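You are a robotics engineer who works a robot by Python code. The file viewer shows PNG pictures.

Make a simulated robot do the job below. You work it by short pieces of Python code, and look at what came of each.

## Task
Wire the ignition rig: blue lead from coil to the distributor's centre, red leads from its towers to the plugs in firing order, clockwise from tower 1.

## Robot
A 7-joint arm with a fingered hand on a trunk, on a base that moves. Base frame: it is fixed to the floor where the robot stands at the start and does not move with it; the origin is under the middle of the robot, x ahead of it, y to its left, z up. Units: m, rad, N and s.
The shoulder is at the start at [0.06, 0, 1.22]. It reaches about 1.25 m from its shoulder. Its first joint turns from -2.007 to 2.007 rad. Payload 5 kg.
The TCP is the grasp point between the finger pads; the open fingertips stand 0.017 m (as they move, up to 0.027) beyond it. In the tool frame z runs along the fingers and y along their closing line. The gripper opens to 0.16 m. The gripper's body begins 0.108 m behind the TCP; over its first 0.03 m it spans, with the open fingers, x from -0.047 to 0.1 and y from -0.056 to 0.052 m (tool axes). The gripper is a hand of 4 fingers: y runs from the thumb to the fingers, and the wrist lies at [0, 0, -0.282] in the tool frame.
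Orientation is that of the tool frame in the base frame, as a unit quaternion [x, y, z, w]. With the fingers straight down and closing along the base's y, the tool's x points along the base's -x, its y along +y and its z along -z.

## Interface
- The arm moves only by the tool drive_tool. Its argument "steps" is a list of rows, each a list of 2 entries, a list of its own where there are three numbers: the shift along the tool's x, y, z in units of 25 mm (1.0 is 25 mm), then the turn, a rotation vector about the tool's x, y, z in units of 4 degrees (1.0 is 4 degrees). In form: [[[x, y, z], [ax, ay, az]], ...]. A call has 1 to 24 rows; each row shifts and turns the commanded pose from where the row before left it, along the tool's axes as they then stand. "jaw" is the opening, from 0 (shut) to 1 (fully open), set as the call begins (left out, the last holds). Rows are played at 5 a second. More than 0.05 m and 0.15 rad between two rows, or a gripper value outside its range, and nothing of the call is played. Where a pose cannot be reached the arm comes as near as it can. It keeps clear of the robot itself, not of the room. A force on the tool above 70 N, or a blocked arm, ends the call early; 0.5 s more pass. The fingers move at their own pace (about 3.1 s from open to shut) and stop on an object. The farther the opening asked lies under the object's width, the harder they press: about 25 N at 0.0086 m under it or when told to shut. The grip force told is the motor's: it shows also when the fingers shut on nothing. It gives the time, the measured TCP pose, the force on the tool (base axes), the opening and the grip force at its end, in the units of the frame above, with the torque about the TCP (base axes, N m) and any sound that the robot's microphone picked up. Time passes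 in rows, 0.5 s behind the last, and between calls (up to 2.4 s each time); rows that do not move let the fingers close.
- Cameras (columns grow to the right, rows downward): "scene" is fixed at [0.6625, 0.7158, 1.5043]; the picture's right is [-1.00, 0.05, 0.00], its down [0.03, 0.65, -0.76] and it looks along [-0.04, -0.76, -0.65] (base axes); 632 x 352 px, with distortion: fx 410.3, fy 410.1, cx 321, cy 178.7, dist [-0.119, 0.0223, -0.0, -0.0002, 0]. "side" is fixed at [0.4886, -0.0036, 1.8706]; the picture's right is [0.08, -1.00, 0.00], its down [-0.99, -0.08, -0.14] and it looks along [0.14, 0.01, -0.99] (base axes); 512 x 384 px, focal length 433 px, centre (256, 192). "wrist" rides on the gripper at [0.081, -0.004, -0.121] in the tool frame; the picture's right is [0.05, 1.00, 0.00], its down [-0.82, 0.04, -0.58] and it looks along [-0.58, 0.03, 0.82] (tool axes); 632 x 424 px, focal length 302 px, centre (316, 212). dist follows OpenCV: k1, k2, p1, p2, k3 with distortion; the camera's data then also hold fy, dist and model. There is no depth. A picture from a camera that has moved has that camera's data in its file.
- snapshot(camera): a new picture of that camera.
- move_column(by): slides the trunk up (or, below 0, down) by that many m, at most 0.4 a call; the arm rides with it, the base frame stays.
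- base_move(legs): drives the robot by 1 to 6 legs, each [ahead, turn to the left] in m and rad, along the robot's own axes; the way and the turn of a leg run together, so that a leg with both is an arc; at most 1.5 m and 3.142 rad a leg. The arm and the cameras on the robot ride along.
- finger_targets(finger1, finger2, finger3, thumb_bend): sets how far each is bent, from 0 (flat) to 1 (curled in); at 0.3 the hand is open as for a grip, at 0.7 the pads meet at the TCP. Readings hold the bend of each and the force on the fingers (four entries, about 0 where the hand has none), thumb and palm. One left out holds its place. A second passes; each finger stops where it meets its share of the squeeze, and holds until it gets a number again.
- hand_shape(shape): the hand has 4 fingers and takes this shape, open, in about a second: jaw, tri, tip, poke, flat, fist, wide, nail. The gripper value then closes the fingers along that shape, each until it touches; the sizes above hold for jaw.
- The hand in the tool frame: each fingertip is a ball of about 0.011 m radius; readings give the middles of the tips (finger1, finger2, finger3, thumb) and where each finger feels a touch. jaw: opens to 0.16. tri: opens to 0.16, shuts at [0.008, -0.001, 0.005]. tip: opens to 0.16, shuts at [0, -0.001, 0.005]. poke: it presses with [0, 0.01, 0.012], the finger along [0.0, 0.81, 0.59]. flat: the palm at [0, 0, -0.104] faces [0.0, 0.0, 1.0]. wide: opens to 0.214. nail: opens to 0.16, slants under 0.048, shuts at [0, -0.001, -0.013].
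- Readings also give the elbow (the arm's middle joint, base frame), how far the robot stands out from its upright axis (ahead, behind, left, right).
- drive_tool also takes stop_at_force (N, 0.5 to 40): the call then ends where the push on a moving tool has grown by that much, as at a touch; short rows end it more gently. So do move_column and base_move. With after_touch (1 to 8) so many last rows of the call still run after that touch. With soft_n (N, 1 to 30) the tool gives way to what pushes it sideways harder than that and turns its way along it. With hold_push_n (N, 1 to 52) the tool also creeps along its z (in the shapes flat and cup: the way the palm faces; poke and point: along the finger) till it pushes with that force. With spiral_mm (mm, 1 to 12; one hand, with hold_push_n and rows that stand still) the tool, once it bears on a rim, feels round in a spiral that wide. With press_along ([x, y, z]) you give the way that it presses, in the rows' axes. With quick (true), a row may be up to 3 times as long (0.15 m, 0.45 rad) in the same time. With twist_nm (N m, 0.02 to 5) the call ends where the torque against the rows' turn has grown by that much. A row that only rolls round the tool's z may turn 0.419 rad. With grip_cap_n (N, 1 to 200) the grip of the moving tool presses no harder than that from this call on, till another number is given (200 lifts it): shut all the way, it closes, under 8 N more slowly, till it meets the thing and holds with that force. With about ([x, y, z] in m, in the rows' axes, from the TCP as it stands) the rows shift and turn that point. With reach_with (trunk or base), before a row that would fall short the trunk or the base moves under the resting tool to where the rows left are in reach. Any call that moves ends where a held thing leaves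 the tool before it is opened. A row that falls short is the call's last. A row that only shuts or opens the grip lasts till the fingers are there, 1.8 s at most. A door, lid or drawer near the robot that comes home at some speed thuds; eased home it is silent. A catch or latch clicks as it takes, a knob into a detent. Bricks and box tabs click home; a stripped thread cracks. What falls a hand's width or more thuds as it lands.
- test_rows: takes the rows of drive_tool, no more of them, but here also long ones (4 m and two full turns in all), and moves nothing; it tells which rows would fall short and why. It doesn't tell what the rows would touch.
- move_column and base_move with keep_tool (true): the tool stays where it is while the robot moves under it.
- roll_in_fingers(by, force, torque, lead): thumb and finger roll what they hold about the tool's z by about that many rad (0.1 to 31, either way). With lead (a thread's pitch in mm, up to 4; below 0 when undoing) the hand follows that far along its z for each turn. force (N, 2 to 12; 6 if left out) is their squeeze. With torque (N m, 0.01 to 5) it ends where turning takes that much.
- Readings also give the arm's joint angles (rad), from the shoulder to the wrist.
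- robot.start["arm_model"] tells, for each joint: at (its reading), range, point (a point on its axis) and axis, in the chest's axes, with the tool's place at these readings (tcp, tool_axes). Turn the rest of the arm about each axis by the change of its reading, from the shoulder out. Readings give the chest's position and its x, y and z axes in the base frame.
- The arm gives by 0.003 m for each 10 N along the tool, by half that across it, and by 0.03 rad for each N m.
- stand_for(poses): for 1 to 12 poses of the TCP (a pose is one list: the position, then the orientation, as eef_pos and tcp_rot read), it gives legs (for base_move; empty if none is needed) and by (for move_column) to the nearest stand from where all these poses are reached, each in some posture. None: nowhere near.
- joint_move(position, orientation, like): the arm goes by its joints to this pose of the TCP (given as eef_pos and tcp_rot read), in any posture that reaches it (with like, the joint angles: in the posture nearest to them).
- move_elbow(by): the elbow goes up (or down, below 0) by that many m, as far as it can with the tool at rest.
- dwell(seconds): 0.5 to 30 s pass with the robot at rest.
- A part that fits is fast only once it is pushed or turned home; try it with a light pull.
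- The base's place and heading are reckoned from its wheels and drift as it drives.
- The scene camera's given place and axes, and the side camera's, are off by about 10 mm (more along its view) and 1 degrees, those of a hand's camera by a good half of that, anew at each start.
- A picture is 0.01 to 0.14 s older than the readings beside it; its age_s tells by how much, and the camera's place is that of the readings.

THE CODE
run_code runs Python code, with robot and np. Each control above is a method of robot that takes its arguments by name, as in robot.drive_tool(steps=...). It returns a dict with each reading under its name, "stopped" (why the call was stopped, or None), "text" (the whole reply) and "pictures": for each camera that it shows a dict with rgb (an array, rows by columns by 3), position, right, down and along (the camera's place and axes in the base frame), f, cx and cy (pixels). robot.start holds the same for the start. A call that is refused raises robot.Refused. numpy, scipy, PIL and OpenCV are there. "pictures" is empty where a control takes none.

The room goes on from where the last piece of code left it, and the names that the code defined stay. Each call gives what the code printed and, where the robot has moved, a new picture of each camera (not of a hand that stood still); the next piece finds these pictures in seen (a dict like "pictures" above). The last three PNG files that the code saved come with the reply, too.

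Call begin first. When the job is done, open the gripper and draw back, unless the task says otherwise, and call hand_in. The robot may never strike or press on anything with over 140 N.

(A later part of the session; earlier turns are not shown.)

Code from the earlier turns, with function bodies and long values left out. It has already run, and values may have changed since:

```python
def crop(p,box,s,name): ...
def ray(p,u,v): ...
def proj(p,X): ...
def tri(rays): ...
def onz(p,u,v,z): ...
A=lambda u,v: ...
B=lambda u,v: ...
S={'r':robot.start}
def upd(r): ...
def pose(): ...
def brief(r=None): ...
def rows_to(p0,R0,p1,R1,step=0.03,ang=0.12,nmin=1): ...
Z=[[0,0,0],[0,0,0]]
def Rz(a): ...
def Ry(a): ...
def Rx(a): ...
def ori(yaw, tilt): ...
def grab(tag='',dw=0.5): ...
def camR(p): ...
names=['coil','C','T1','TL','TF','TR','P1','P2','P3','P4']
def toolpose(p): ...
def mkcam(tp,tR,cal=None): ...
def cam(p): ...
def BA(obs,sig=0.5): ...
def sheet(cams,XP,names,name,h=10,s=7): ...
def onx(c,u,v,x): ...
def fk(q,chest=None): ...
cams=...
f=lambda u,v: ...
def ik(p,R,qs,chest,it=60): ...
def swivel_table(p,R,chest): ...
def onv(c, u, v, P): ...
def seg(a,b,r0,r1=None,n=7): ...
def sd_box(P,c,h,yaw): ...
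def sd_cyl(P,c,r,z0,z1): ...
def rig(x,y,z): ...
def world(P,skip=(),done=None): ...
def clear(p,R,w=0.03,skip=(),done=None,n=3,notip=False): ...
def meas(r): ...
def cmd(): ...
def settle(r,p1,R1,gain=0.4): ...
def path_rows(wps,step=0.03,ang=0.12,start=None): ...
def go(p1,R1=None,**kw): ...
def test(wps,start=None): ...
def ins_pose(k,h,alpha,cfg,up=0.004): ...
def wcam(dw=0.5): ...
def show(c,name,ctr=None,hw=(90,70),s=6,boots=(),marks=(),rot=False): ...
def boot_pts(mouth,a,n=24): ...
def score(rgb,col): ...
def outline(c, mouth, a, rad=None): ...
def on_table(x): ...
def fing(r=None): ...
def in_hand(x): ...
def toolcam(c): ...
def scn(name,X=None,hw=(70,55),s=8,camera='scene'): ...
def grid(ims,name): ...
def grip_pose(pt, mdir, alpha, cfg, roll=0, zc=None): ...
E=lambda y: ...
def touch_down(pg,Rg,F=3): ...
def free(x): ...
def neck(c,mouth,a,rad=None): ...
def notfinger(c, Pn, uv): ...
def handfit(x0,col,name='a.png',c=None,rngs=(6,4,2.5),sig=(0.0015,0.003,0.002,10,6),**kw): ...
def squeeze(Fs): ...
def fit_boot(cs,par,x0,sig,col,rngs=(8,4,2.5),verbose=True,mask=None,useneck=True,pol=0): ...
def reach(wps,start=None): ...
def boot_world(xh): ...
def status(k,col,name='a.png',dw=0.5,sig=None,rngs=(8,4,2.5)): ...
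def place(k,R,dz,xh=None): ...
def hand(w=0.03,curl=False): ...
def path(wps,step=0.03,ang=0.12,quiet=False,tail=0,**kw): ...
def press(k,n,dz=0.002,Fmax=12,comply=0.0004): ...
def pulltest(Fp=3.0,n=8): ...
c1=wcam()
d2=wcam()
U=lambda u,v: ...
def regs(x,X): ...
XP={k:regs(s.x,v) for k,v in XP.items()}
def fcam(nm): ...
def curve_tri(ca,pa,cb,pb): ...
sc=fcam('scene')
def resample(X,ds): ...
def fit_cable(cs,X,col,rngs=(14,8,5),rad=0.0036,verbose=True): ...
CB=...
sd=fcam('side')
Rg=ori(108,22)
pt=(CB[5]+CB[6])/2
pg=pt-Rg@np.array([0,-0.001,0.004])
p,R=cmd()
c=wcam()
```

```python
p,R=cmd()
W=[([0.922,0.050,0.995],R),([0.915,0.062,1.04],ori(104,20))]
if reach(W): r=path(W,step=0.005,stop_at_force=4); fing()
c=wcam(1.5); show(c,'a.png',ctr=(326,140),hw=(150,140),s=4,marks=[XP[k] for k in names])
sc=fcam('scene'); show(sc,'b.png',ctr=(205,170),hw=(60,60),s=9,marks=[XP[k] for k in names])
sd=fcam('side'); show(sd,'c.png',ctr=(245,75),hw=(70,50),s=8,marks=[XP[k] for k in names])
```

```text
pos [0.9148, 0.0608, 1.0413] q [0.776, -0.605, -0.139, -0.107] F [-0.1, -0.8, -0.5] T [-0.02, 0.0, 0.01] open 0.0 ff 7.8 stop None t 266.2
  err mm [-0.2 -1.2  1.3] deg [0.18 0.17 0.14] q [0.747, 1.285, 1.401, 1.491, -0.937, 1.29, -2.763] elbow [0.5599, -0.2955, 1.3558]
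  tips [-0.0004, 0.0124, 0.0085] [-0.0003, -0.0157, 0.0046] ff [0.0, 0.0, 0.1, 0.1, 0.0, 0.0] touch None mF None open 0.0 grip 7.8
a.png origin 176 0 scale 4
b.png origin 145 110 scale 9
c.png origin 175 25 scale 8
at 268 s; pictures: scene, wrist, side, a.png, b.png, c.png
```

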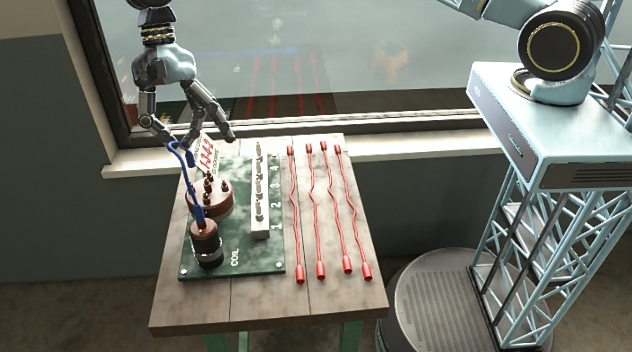

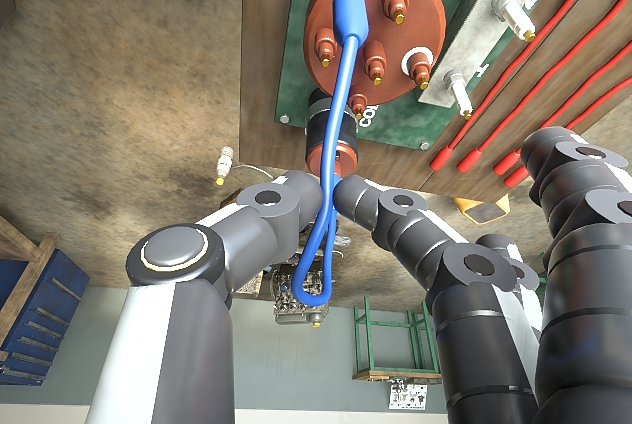

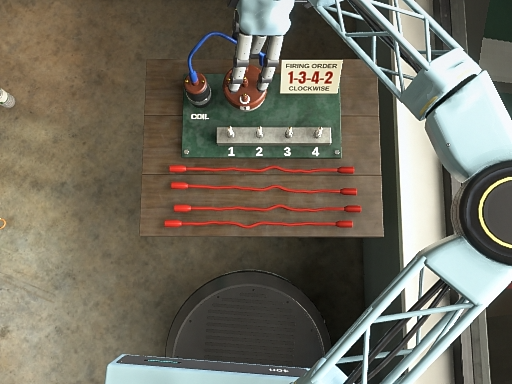

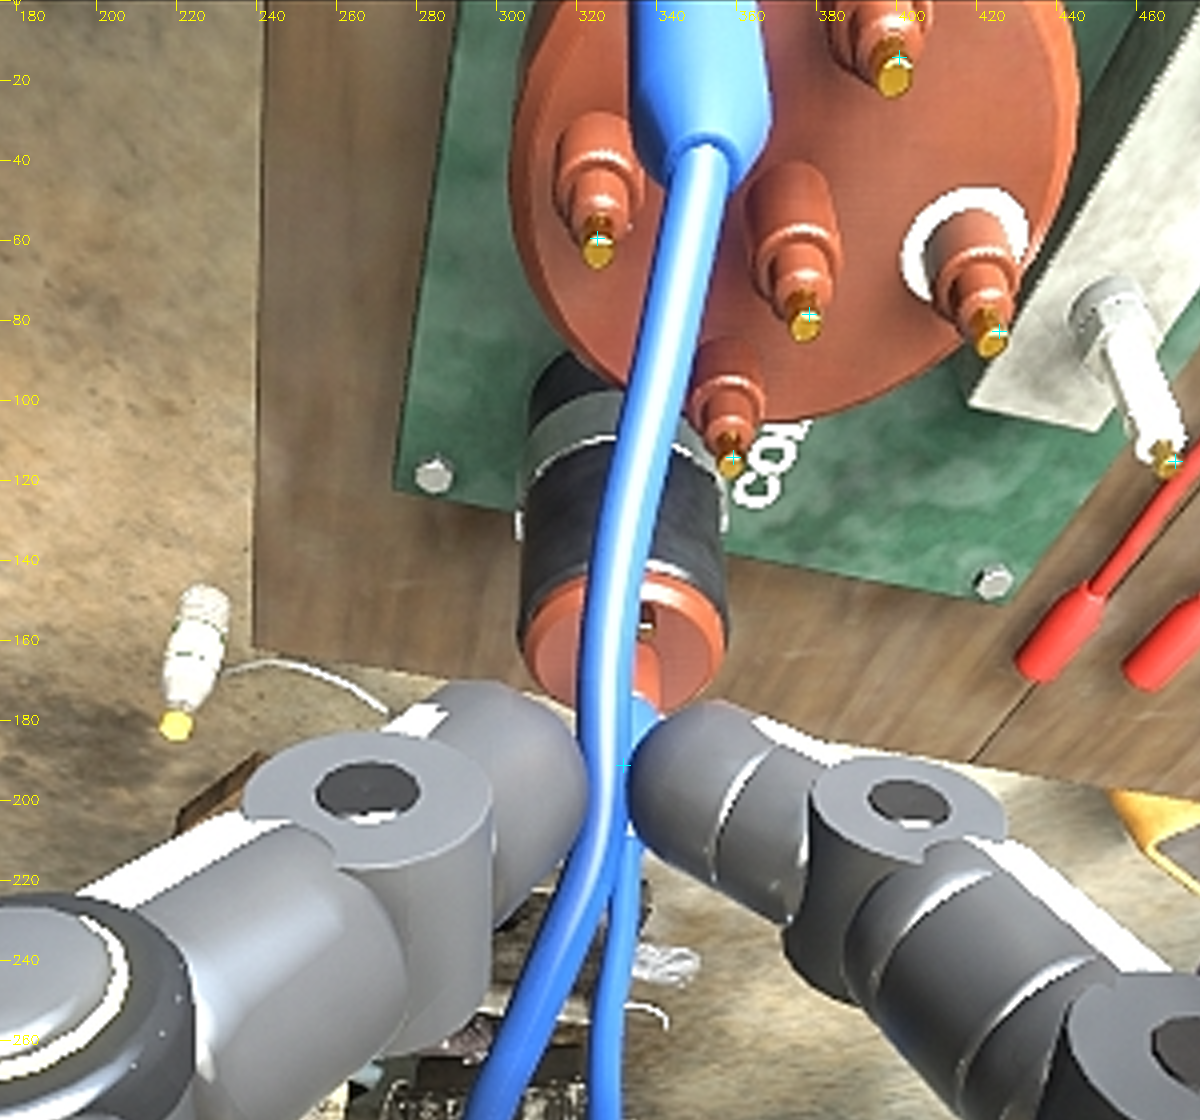

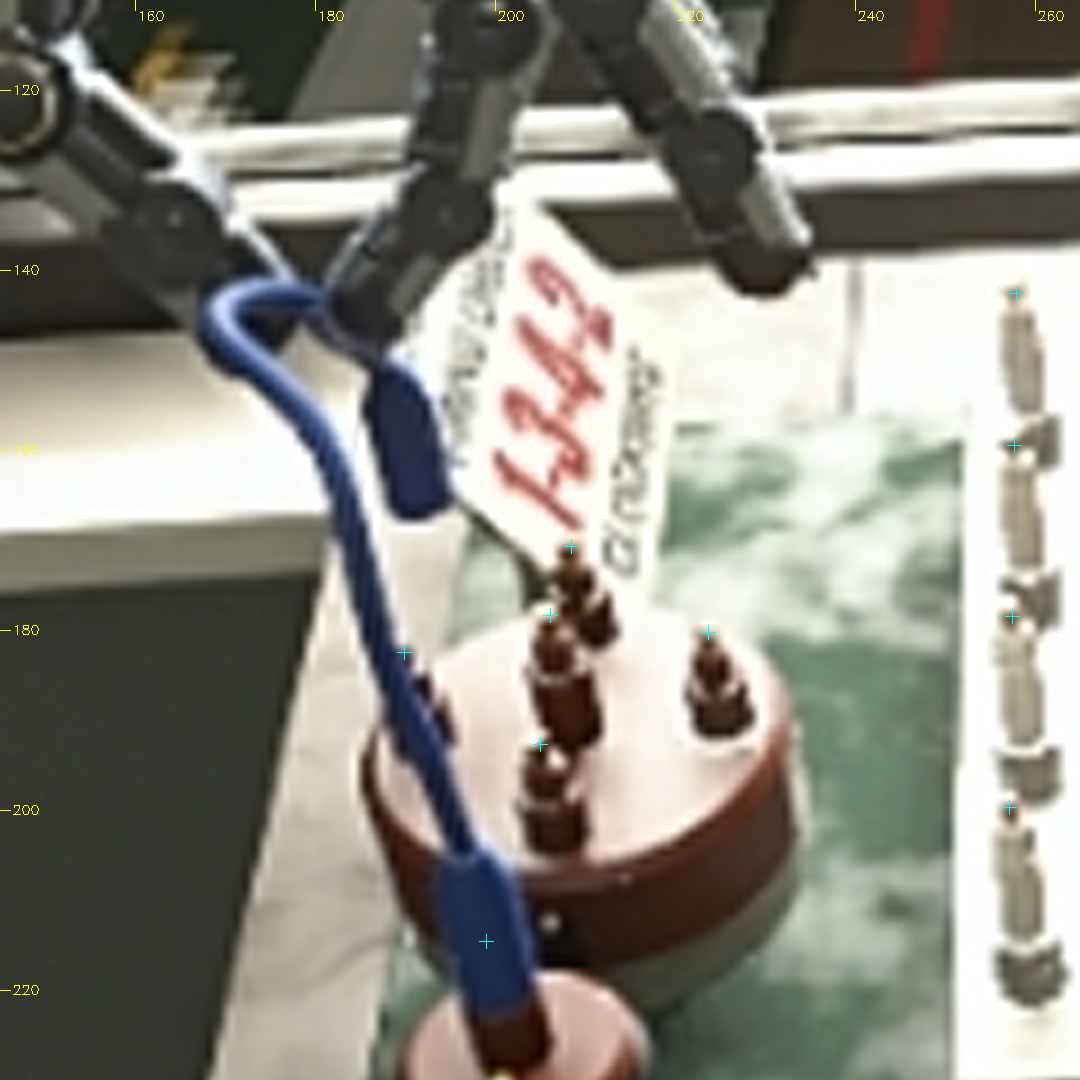

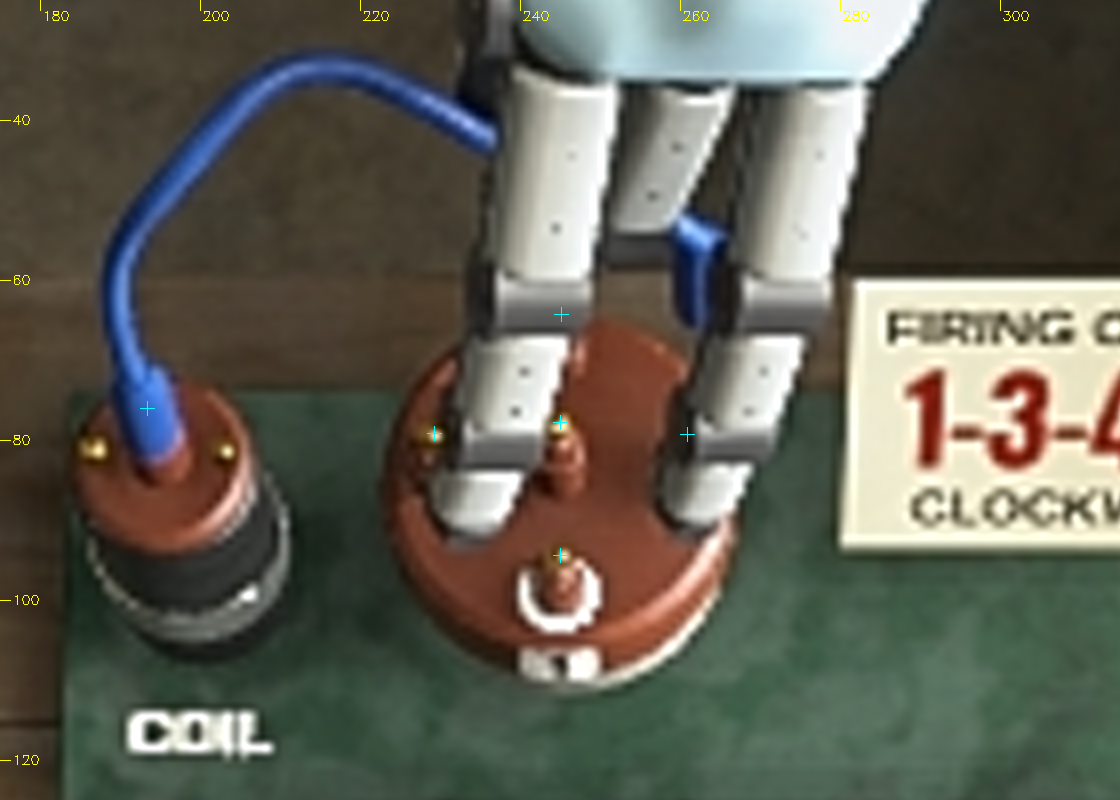

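```python
def hang(x):
    a=np.array([x[3],x[4],-1.]); return np.array(x[:3]),a/np.linalg.norm(a)
def inimg(c,Pn,uv): 
    h,w=c['rgb'].shape[:2]; return (uv[:,0]>3)&(uv[:,0]<w-3)&(uv[:,1]>3)&(uv[:,1]<h-3)
def refix(c,ob):
    # shift a camera so that known points fall on their pixels
    d=np.mean([np.array(uv)-proj(c,XP[k]) for k,uv in ob.items()],0); c=dict(c); c['cx']+=d[0]; c['cy']+=d[1]; print('shift',d); return c
nk,e=tri([ray(c,176+700/4,165/4),ray(sc,145+392/9,110+362/9),ray(sd,175+697/8,25+232/8)]); print(nk,e)
o,d=ray(sc,145+417/9,110+503/9); ts=np.arange(.7,1.1,.0005); X=o+ts[:,None]*d; j=np.where(np.abs(np.linalg.norm(X-nk,axis=1)-0.04)<0.0006)[0]; print(X[j])
c_=refix(c,dict(TF=(176+598/4,253/4),C=(176+805/4,326/4),T1=(176+991/4,342/4),TR=(176+895/4,78/4)))
m0=X[j][-1]; a0=(m0-nk)/0.04
xb=fit_boot([c_,sc],hang,np.r_[m0,a0[:2]/-a0[2]],[.005,.005,.005,.2,.2],'b',rngs=(5,3,2),mask=inimg)
m,a=hang(xb); print(m,a)
show(c_,'a.png',ctr=(350,50),hw=(90,70),s=6,boots=[(m,a)],marks=[XP[k] for k in names])
show(sc,'b.png',ctr=(197,168),hw=(35,30),s=14,boots=[(m,a)],marks=[XP[k] for k in names])
```

```text
[0.9195 0.0136 0.9851] [np.float64(0.001258161020744984), np.float64(0.000914438158567735), np.float64(0.0015899713226216652)]
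[[0.9081 0.0505 0.9727]
 [0.9082 0.0501 0.9724]
 [0.9083 0.0498 0.9721]
 [0.9085 0.0494 0.9718]
 [0.9086 0.049  0.9715]
 [0.9202 0.0161 0.9455]
 [0.9203 0.0157 0.9452]
 [0.9204 0.0153 0.9449]
 [0.9206 0.015  0.9446]]
shift [-1.0612  3.5689]
fit [ 0.9179  0.0131  0.9474 -0.0444  0.049 ] n [21, 31] [9, 9] med px 0.33
[0.9179 0.0131 0.9474] [-0.0443  0.0489 -0.9978]
a.png origin 260 -20 scale 6
b.png origin 162 138 scale 14
at 268 s; pictures: a.png, b.png
```

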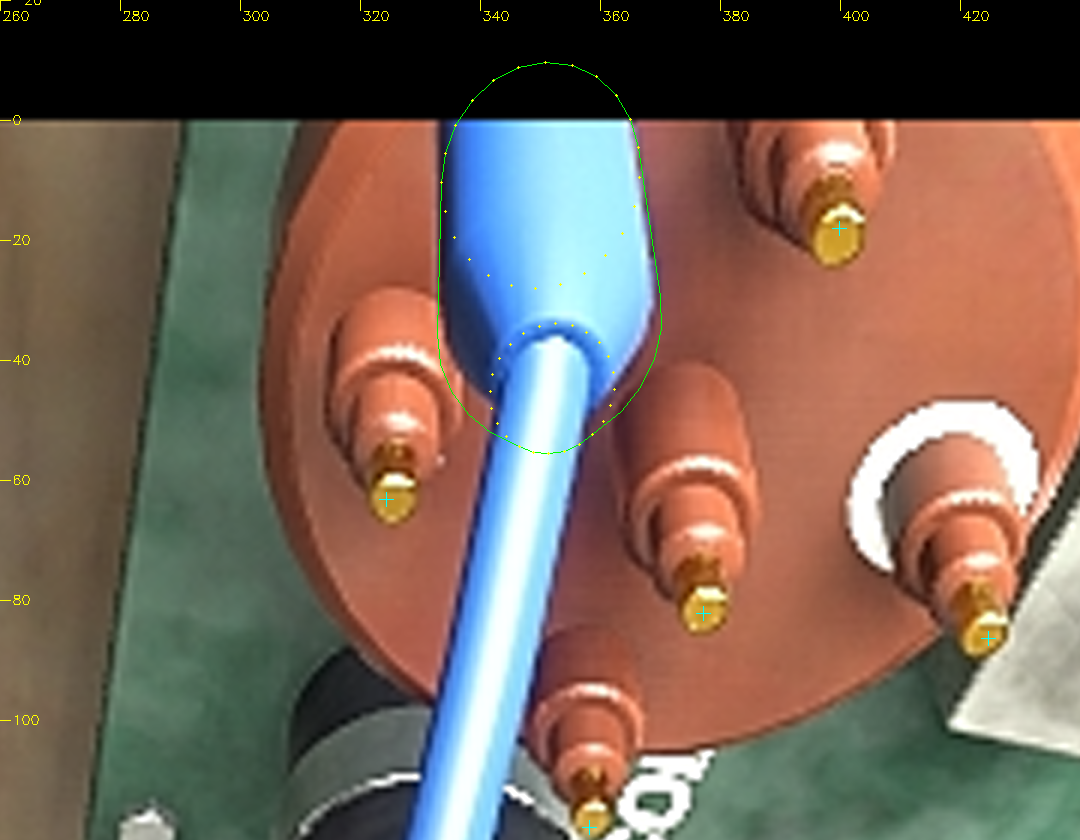

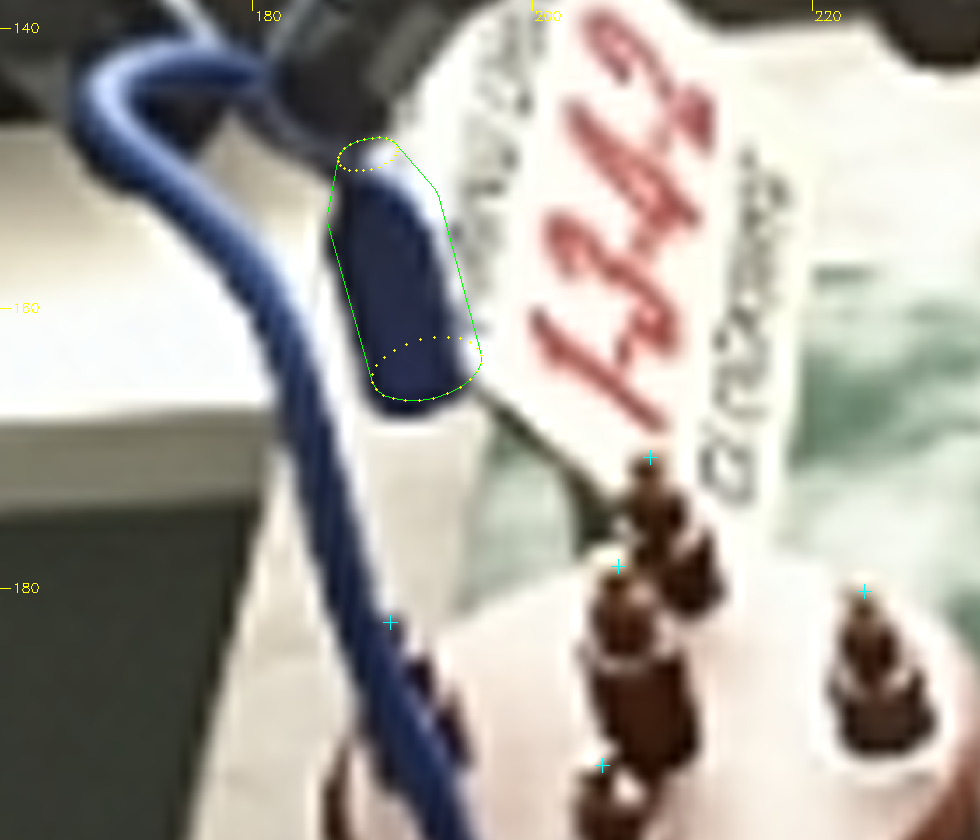

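```python
squeeze((5,))
W=[([0.880,0.108,1.052],ori(100,8))]
if reach(W): r=path(W,step=0.005,ang=0.03); fing()
def views(z=(350,70)):
    c=wcam(2.0); show(c,'a.png',ctr=z,hw=(110,80),s=5,marks=[XP[k] for k in names])
    sc=fcam('scene'); show(sc,'b.png',ctr=(200,175),hw=(40,35),s=12,marks=[XP[k] for k in names])
    sd=fcam('side'); show(sd,'c.png',ctr=(235,70),hw=(55,45),s=9,marks=[XP[k] for k in names])
    return c,sc,sd
c,sc,sd=views()
```

```text
tips [-0.0013, 0.0121, 0.0074] [-0.0003, -0.0157, 0.0046] ff [0.0, 0.1, 0.0, 0.1, 0.1, 0.0] touch None mF [0.28, -0.63, 0.01] open 0.0 grip 5.1
pos [0.8806, 0.1066, 1.0533] q [0.764, -0.641, -0.056, -0.047] F [0.5, 0.5, 0.6] T [0.02, 0.04, -0.03] open 0.0 ff 5.4 stop None t 272.5
  err mm [ 0.6 -1.4  1.3] deg [0.38 0.07 0.01] q [0.668, 1.131, 1.335, 1.637, -1.014, 1.239, -2.492] elbow [0.5649, -0.2508, 1.4208]
  tips [-0.0013, 0.0121, 0.0074] [-0.0003, -0.0157, 0.0046] ff [0.0, 0.0, 0.0, 0.1, 0.1, 0.0] touch None mF None open 0.0 grip 5.4
a.png origin 240 -10 scale 5
b.png origin 160 140 scale 12
c.png origin 180 25 scale 9
at 275 s; pictures: scene, wrist, side, a.png, b.png, c.png
```

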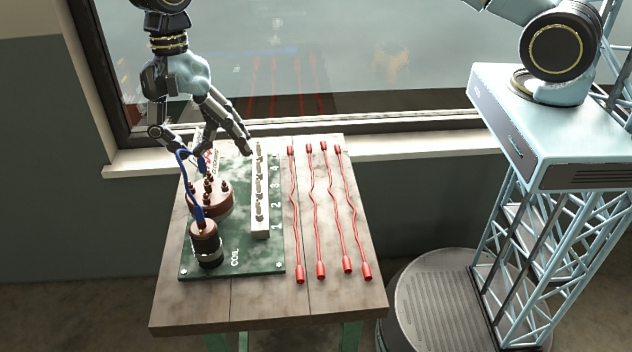

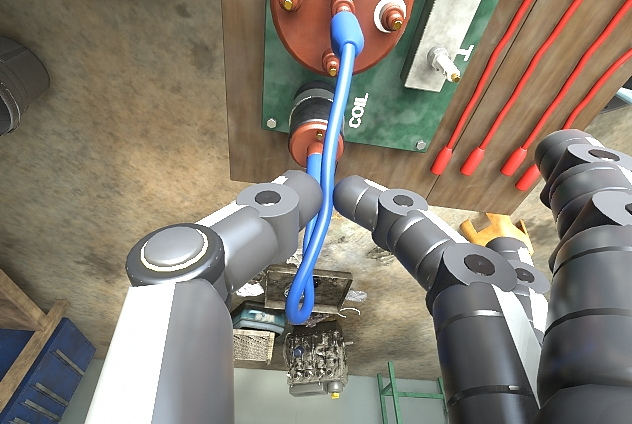

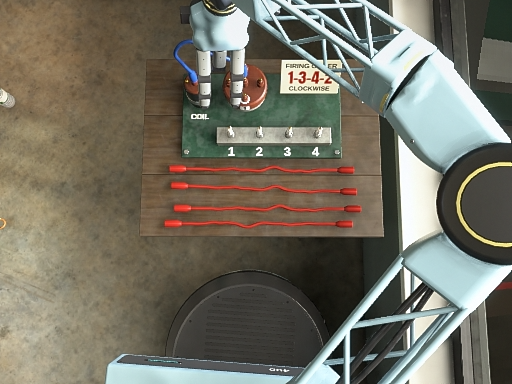

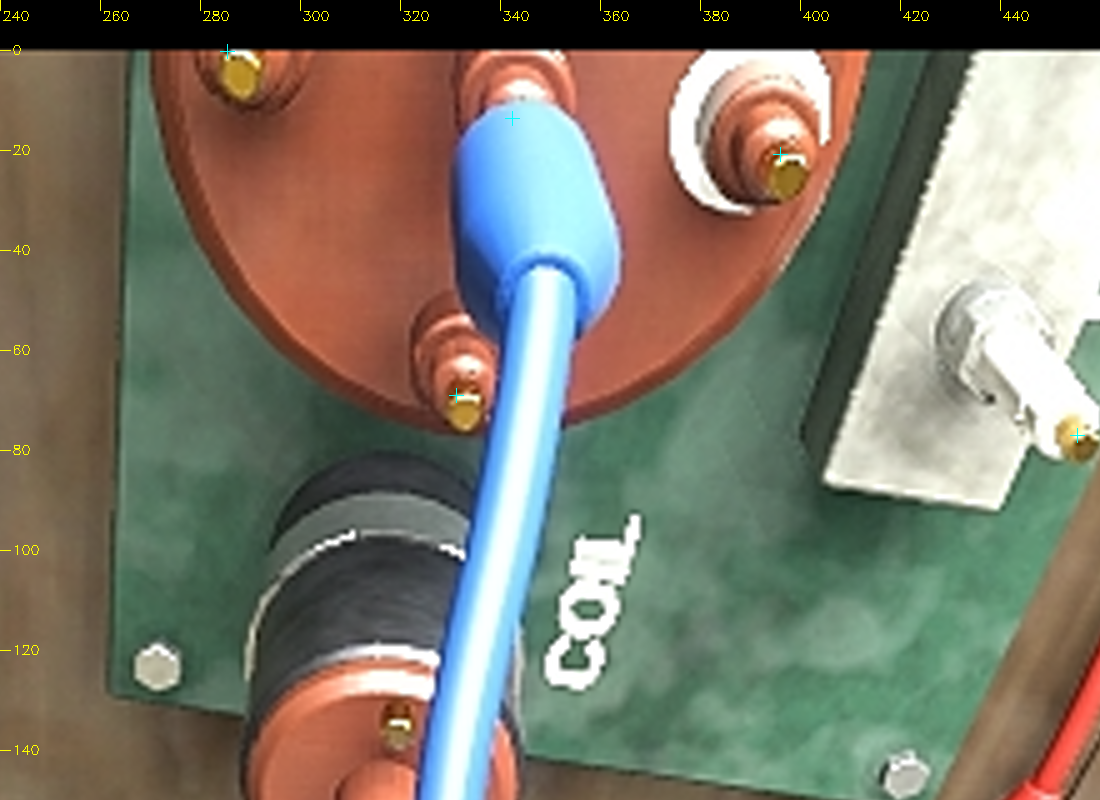

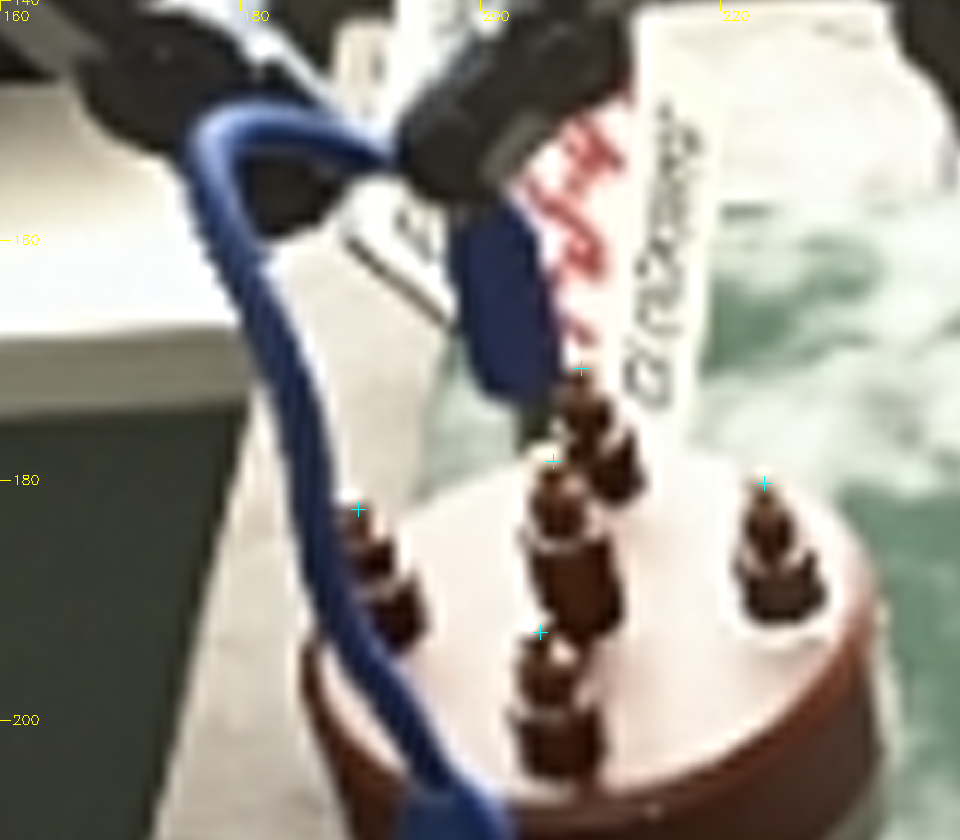

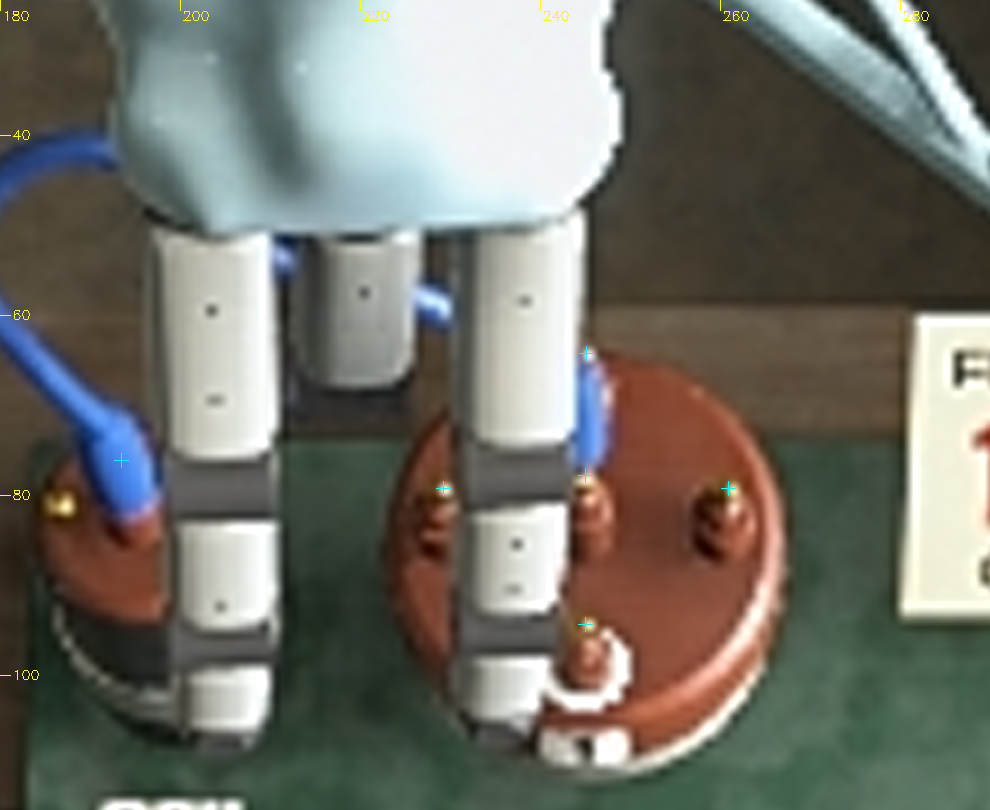

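```python
c_=refix(c,dict(TF=(240+240/5,-10+78/5),T1=(240+789/5,-10+180/5),TL=(240+465/5,-10+415/5)))
sc_=refix(sc,dict(T1=(160+764/12,140+490/12),TR=(160+579/12,140+376/12),C=(160+551/12,140+458/12),TF=(160+355/12,140+513/12)))
xb=fit_boot([c_,sc_],hang,[0.884,0.056,0.96,0,-0.05],[.008,.008,.008,.2,.2],'b',rngs=(8,5,3,2),mask=inimg)
m,a=hang(xb); print((m-XP['C'])*1000,a)
xb1=fit_boot([c_],hang,xb,[.008,.008,.008,.2,.2],'b',rngs=(3,2),mask=inimg); print((hang(xb1)[0]-XP['C'])*1000)
show(c_,'a.png',ctr=(345,45),hw=(70,50),s=7,boots=[(m,a)],marks=[XP[k] for k in names])
show(sc_,'b.png',ctr=(203,172),hw=(30,25),s=14,boots=[(m,a)],marks=[XP[k] for k in names])
show(sd,'c.png',ctr=(243,74),hw=(30,25),s=14,boots=[(m,a)],marks=[XP[k] for k in names])
```

```text
shift [1.9049 4.7277]
shift [-0.2137  0.3066]
fit [ 0.8841  0.0509  0.9617  0.0227 -0.0488] n [31, 32] [4, 7] med px 0.44
[ 1.0306  0.0222 23.5841] [ 0.0227 -0.0487 -0.9986]
fit [ 0.8833  0.052   0.9541  0.0148 -0.0439] n [31] [8] med px 0.28
[ 0.2229  1.1055 15.8997]
a.png origin 275 -5 scale 7
b.png origin 173 147 scale 14
c.png origin 213 49 scale 14
at 275 s; pictures: a.png, b.png, c.png
```

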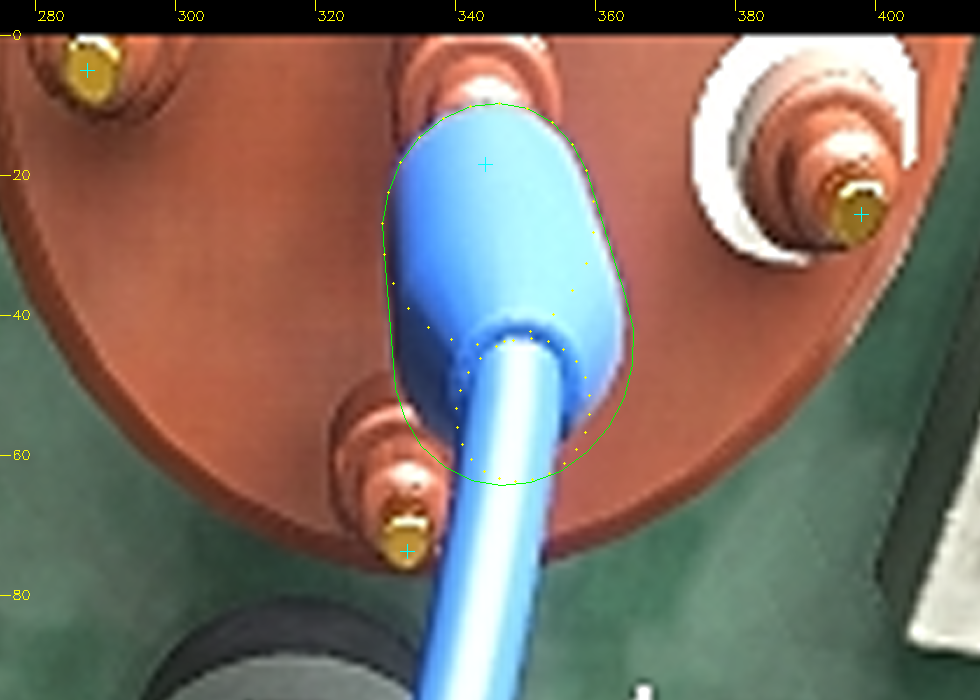

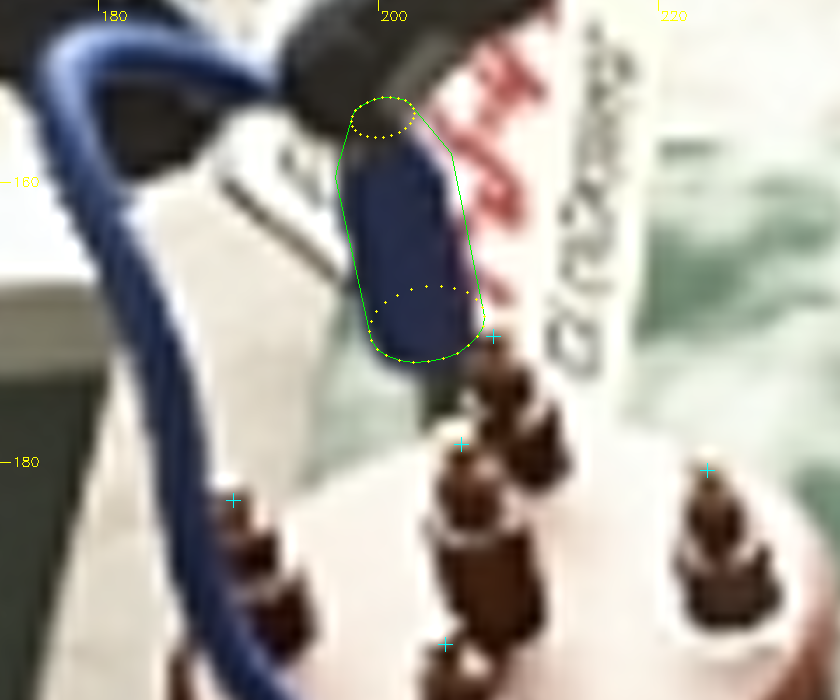

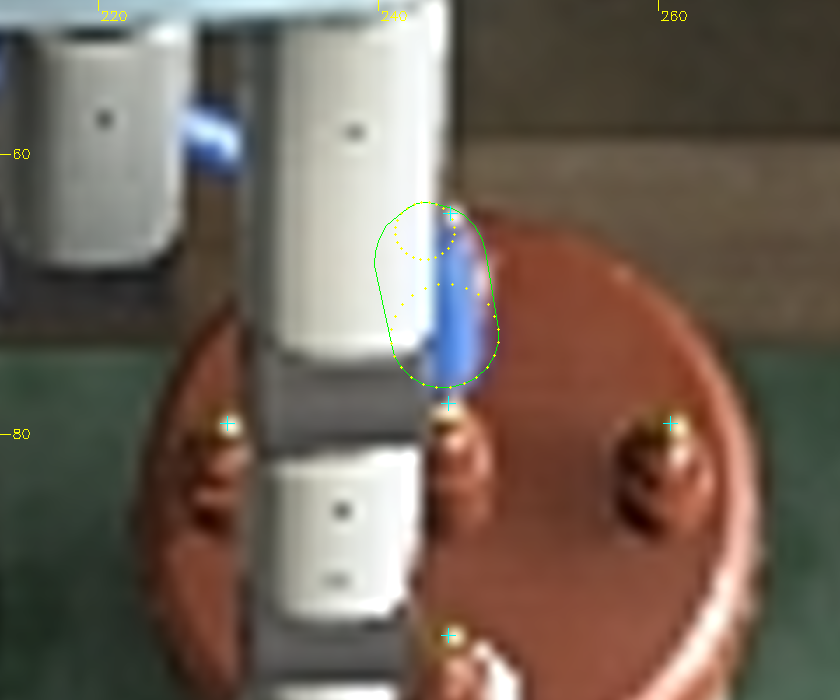

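```python
p,R=cmd(); p1=p+[-0.001,-0.0005,-0.015]; r=go(p1,R,step=0.003)
c=wcam(2.0); sc=fcam('scene'); sd=fcam('side'); sc_=dict(sc_,rgb=sc['rgb'])
c_=dict(c,cx=c['cx']+1.5,cy=c['cy']+4.5)
xb=fit_boot([c_,sc_],hang,xb+[-0.001,0,-0.017,0,0],[.008,.008,.008,.2,.2],'b',rngs=(5,3,2),mask=inimg)
m,a=hang(xb); print((m-XP['C'])*1000,a)
show(c_,'a.png',ctr=(345,45),hw=(70,50),s=7,boots=[(m,a)],marks=[XP[k] for k in names])
show(sc_,'b.png',ctr=(203,172),hw=(30,25),s=14,boots=[(m,a)],marks=[XP[k] for k in names])
show(sd,'c.png',ctr=(243,74),hw=(30,25),s=14,boots=[(m,a)],marks=[XP[k] for k in names])
```

```text
pos [0.8782, 0.1064, 1.0385] q [0.765, -0.64, -0.054, -0.044] F [-0.2, -0.6, 0.6] T [0.02, -0.03, 0.02] open 0.0 ff 5.0 stop None t 276.9
  err mm [-1.  -0.5  1. ] deg [-0.18  0.07  0.17] q [0.663, 1.138, 1.316, 1.648, -1.028, 1.222, -2.484] elbow [0.5646, -0.2486, 1.4212]
fit [ 0.8832  0.0528  0.9415 -0.0002 -0.0539] n [23, 32] [8, 5] med px 0.43
[0.0604 1.8744 3.3614] [-0.0002 -0.0539 -0.9985]
a.png origin 275 -5 scale 7
b.png origin 173 147 scale 14
c.png origin 213 49 scale 14
at 279 s; pictures: scene, wrist, side, a.png, b.png, c.png
```

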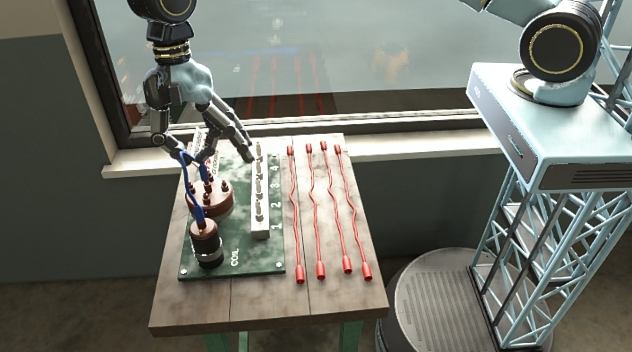

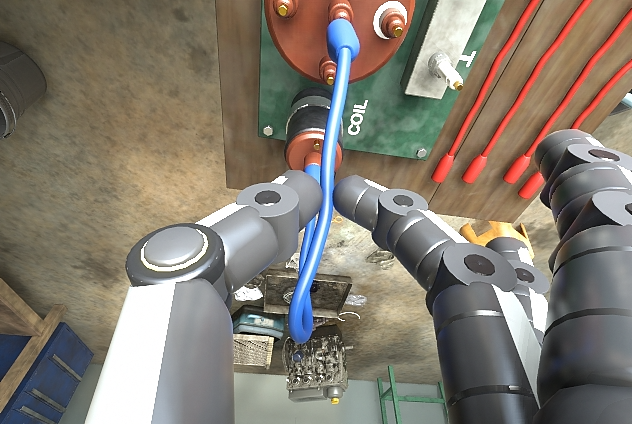

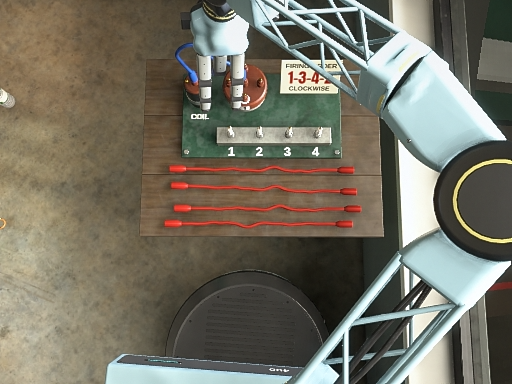

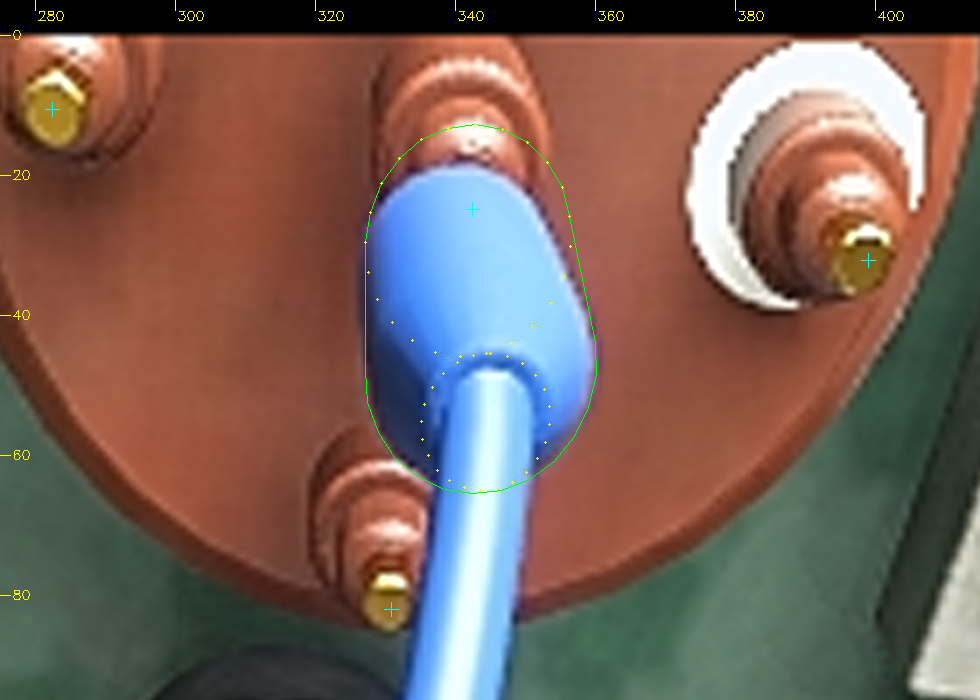

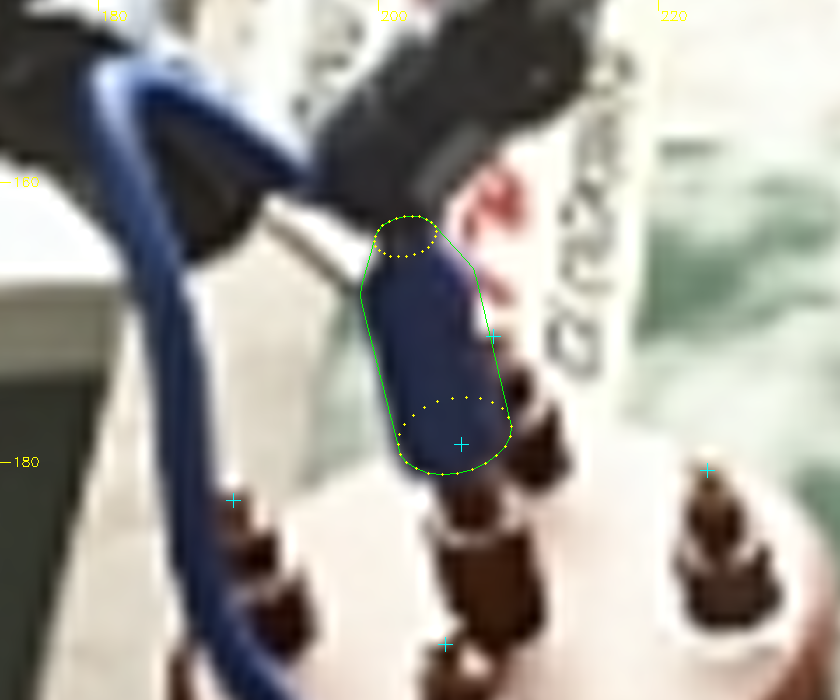

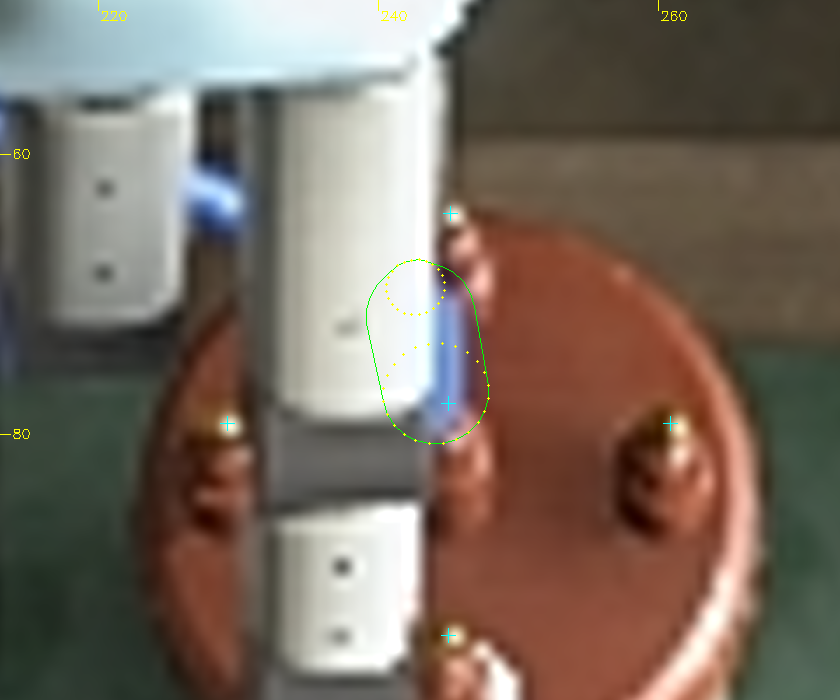

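```python
p,R=cmd(); p1=p+[-0.0005,-0.004,0.0]; r=go(p1,R,step=0.002,quiet=True)
def look2(x0):
    global c,sc_,c_
    c=wcam(2.0); sc=fcam('scene'); sc_=dict(sc_,rgb=sc['rgb'])
    c_=dict(c,cx=c['cx']+1.5,cy=c['cy']+5)
    xb=fit_boot([c_],hang,x0,[.008,.008,.002,.2,.2],'b',rngs=(8,5,3,2),mask=inimg)
    m,a=hang(xb); print((m-XP['C'])*1000,a)
    show(c_,'a.png',ctr=(345,45),hw=(70,50),s=7,boots=[(m,a)],marks=[XP[k] for k in names])
    show(sc_,'b.png',ctr=(203,172),hw=(30,25),s=14,boots=[(m,a)],marks=[XP[k] for k in names])
    return xb
xb=look2([0.883,0.051,0.941,0,0])
```

```text
fit [0.8832 0.0552 0.9403 0.0355 0.1101] n [32] [6] med px 0.29
[0.127  4.3192 2.124 ] [ 0.0353  0.1093 -0.9934]
a.png origin 275 -5 scale 7
b.png origin 173 147 scale 14
at 282 s; pictures: scene, wrist, side, a.png, b.png
```

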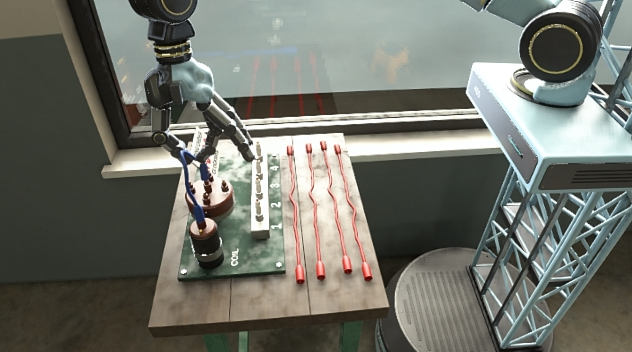

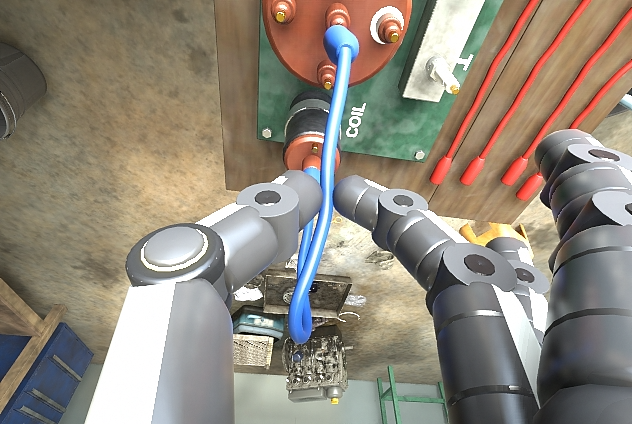

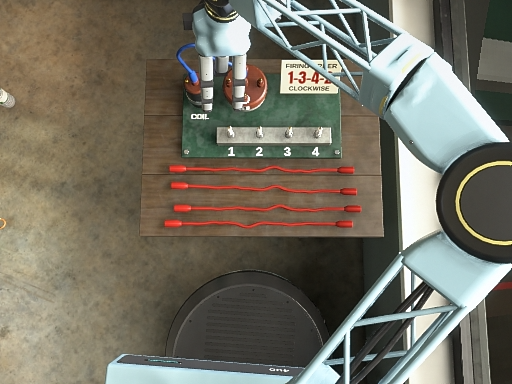

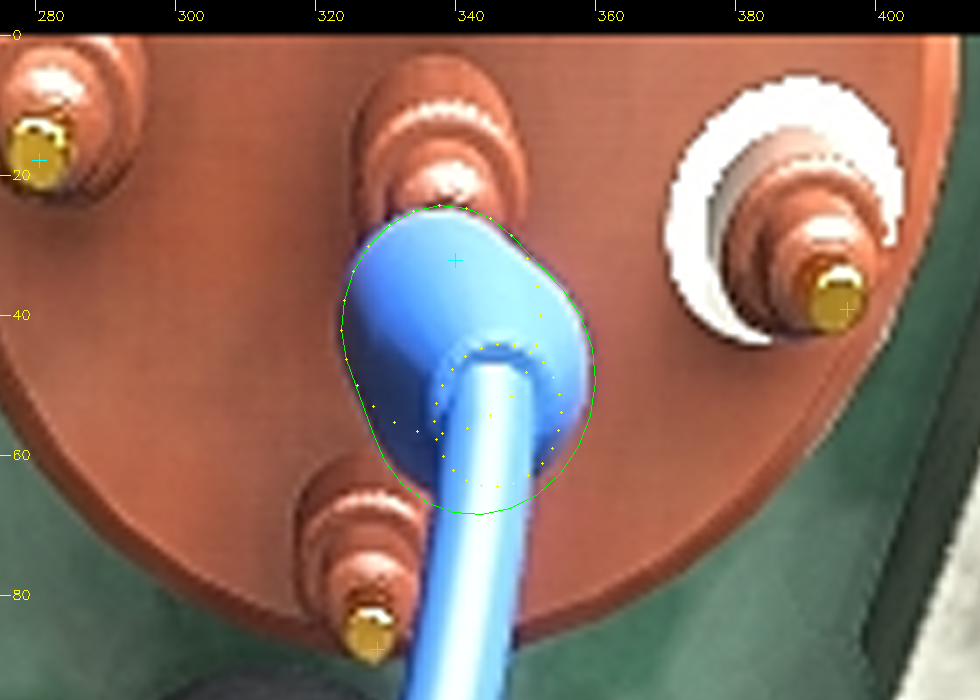

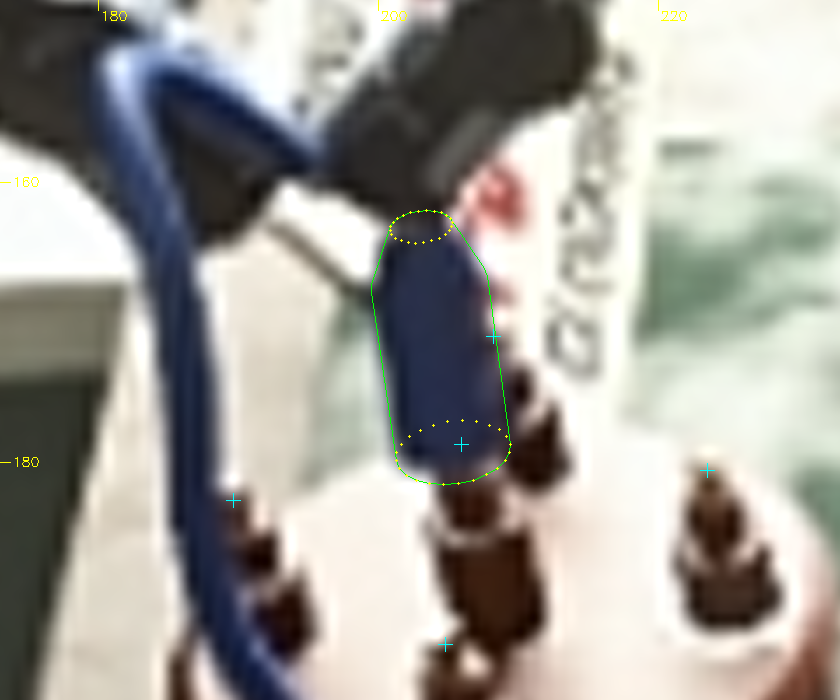

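```python
p,R=cmd(); r=go(p+[0,0.001,0.005],R,step=0.002,quiet=True)
xb=look2([0.883,0.050,0.942,0,0])
```

```text
fit [ 0.8818  0.0516  0.9412  0.006  -0.033 ] n [32] [8] med px 0.25
[-1.3389  0.6444  3.0098] [ 0.006  -0.033  -0.9994]
a.png origin 275 -5 scale 7
b.png origin 173 147 scale 14
at 285 s; pictures: scene, wrist, side, a.png, b.png
```

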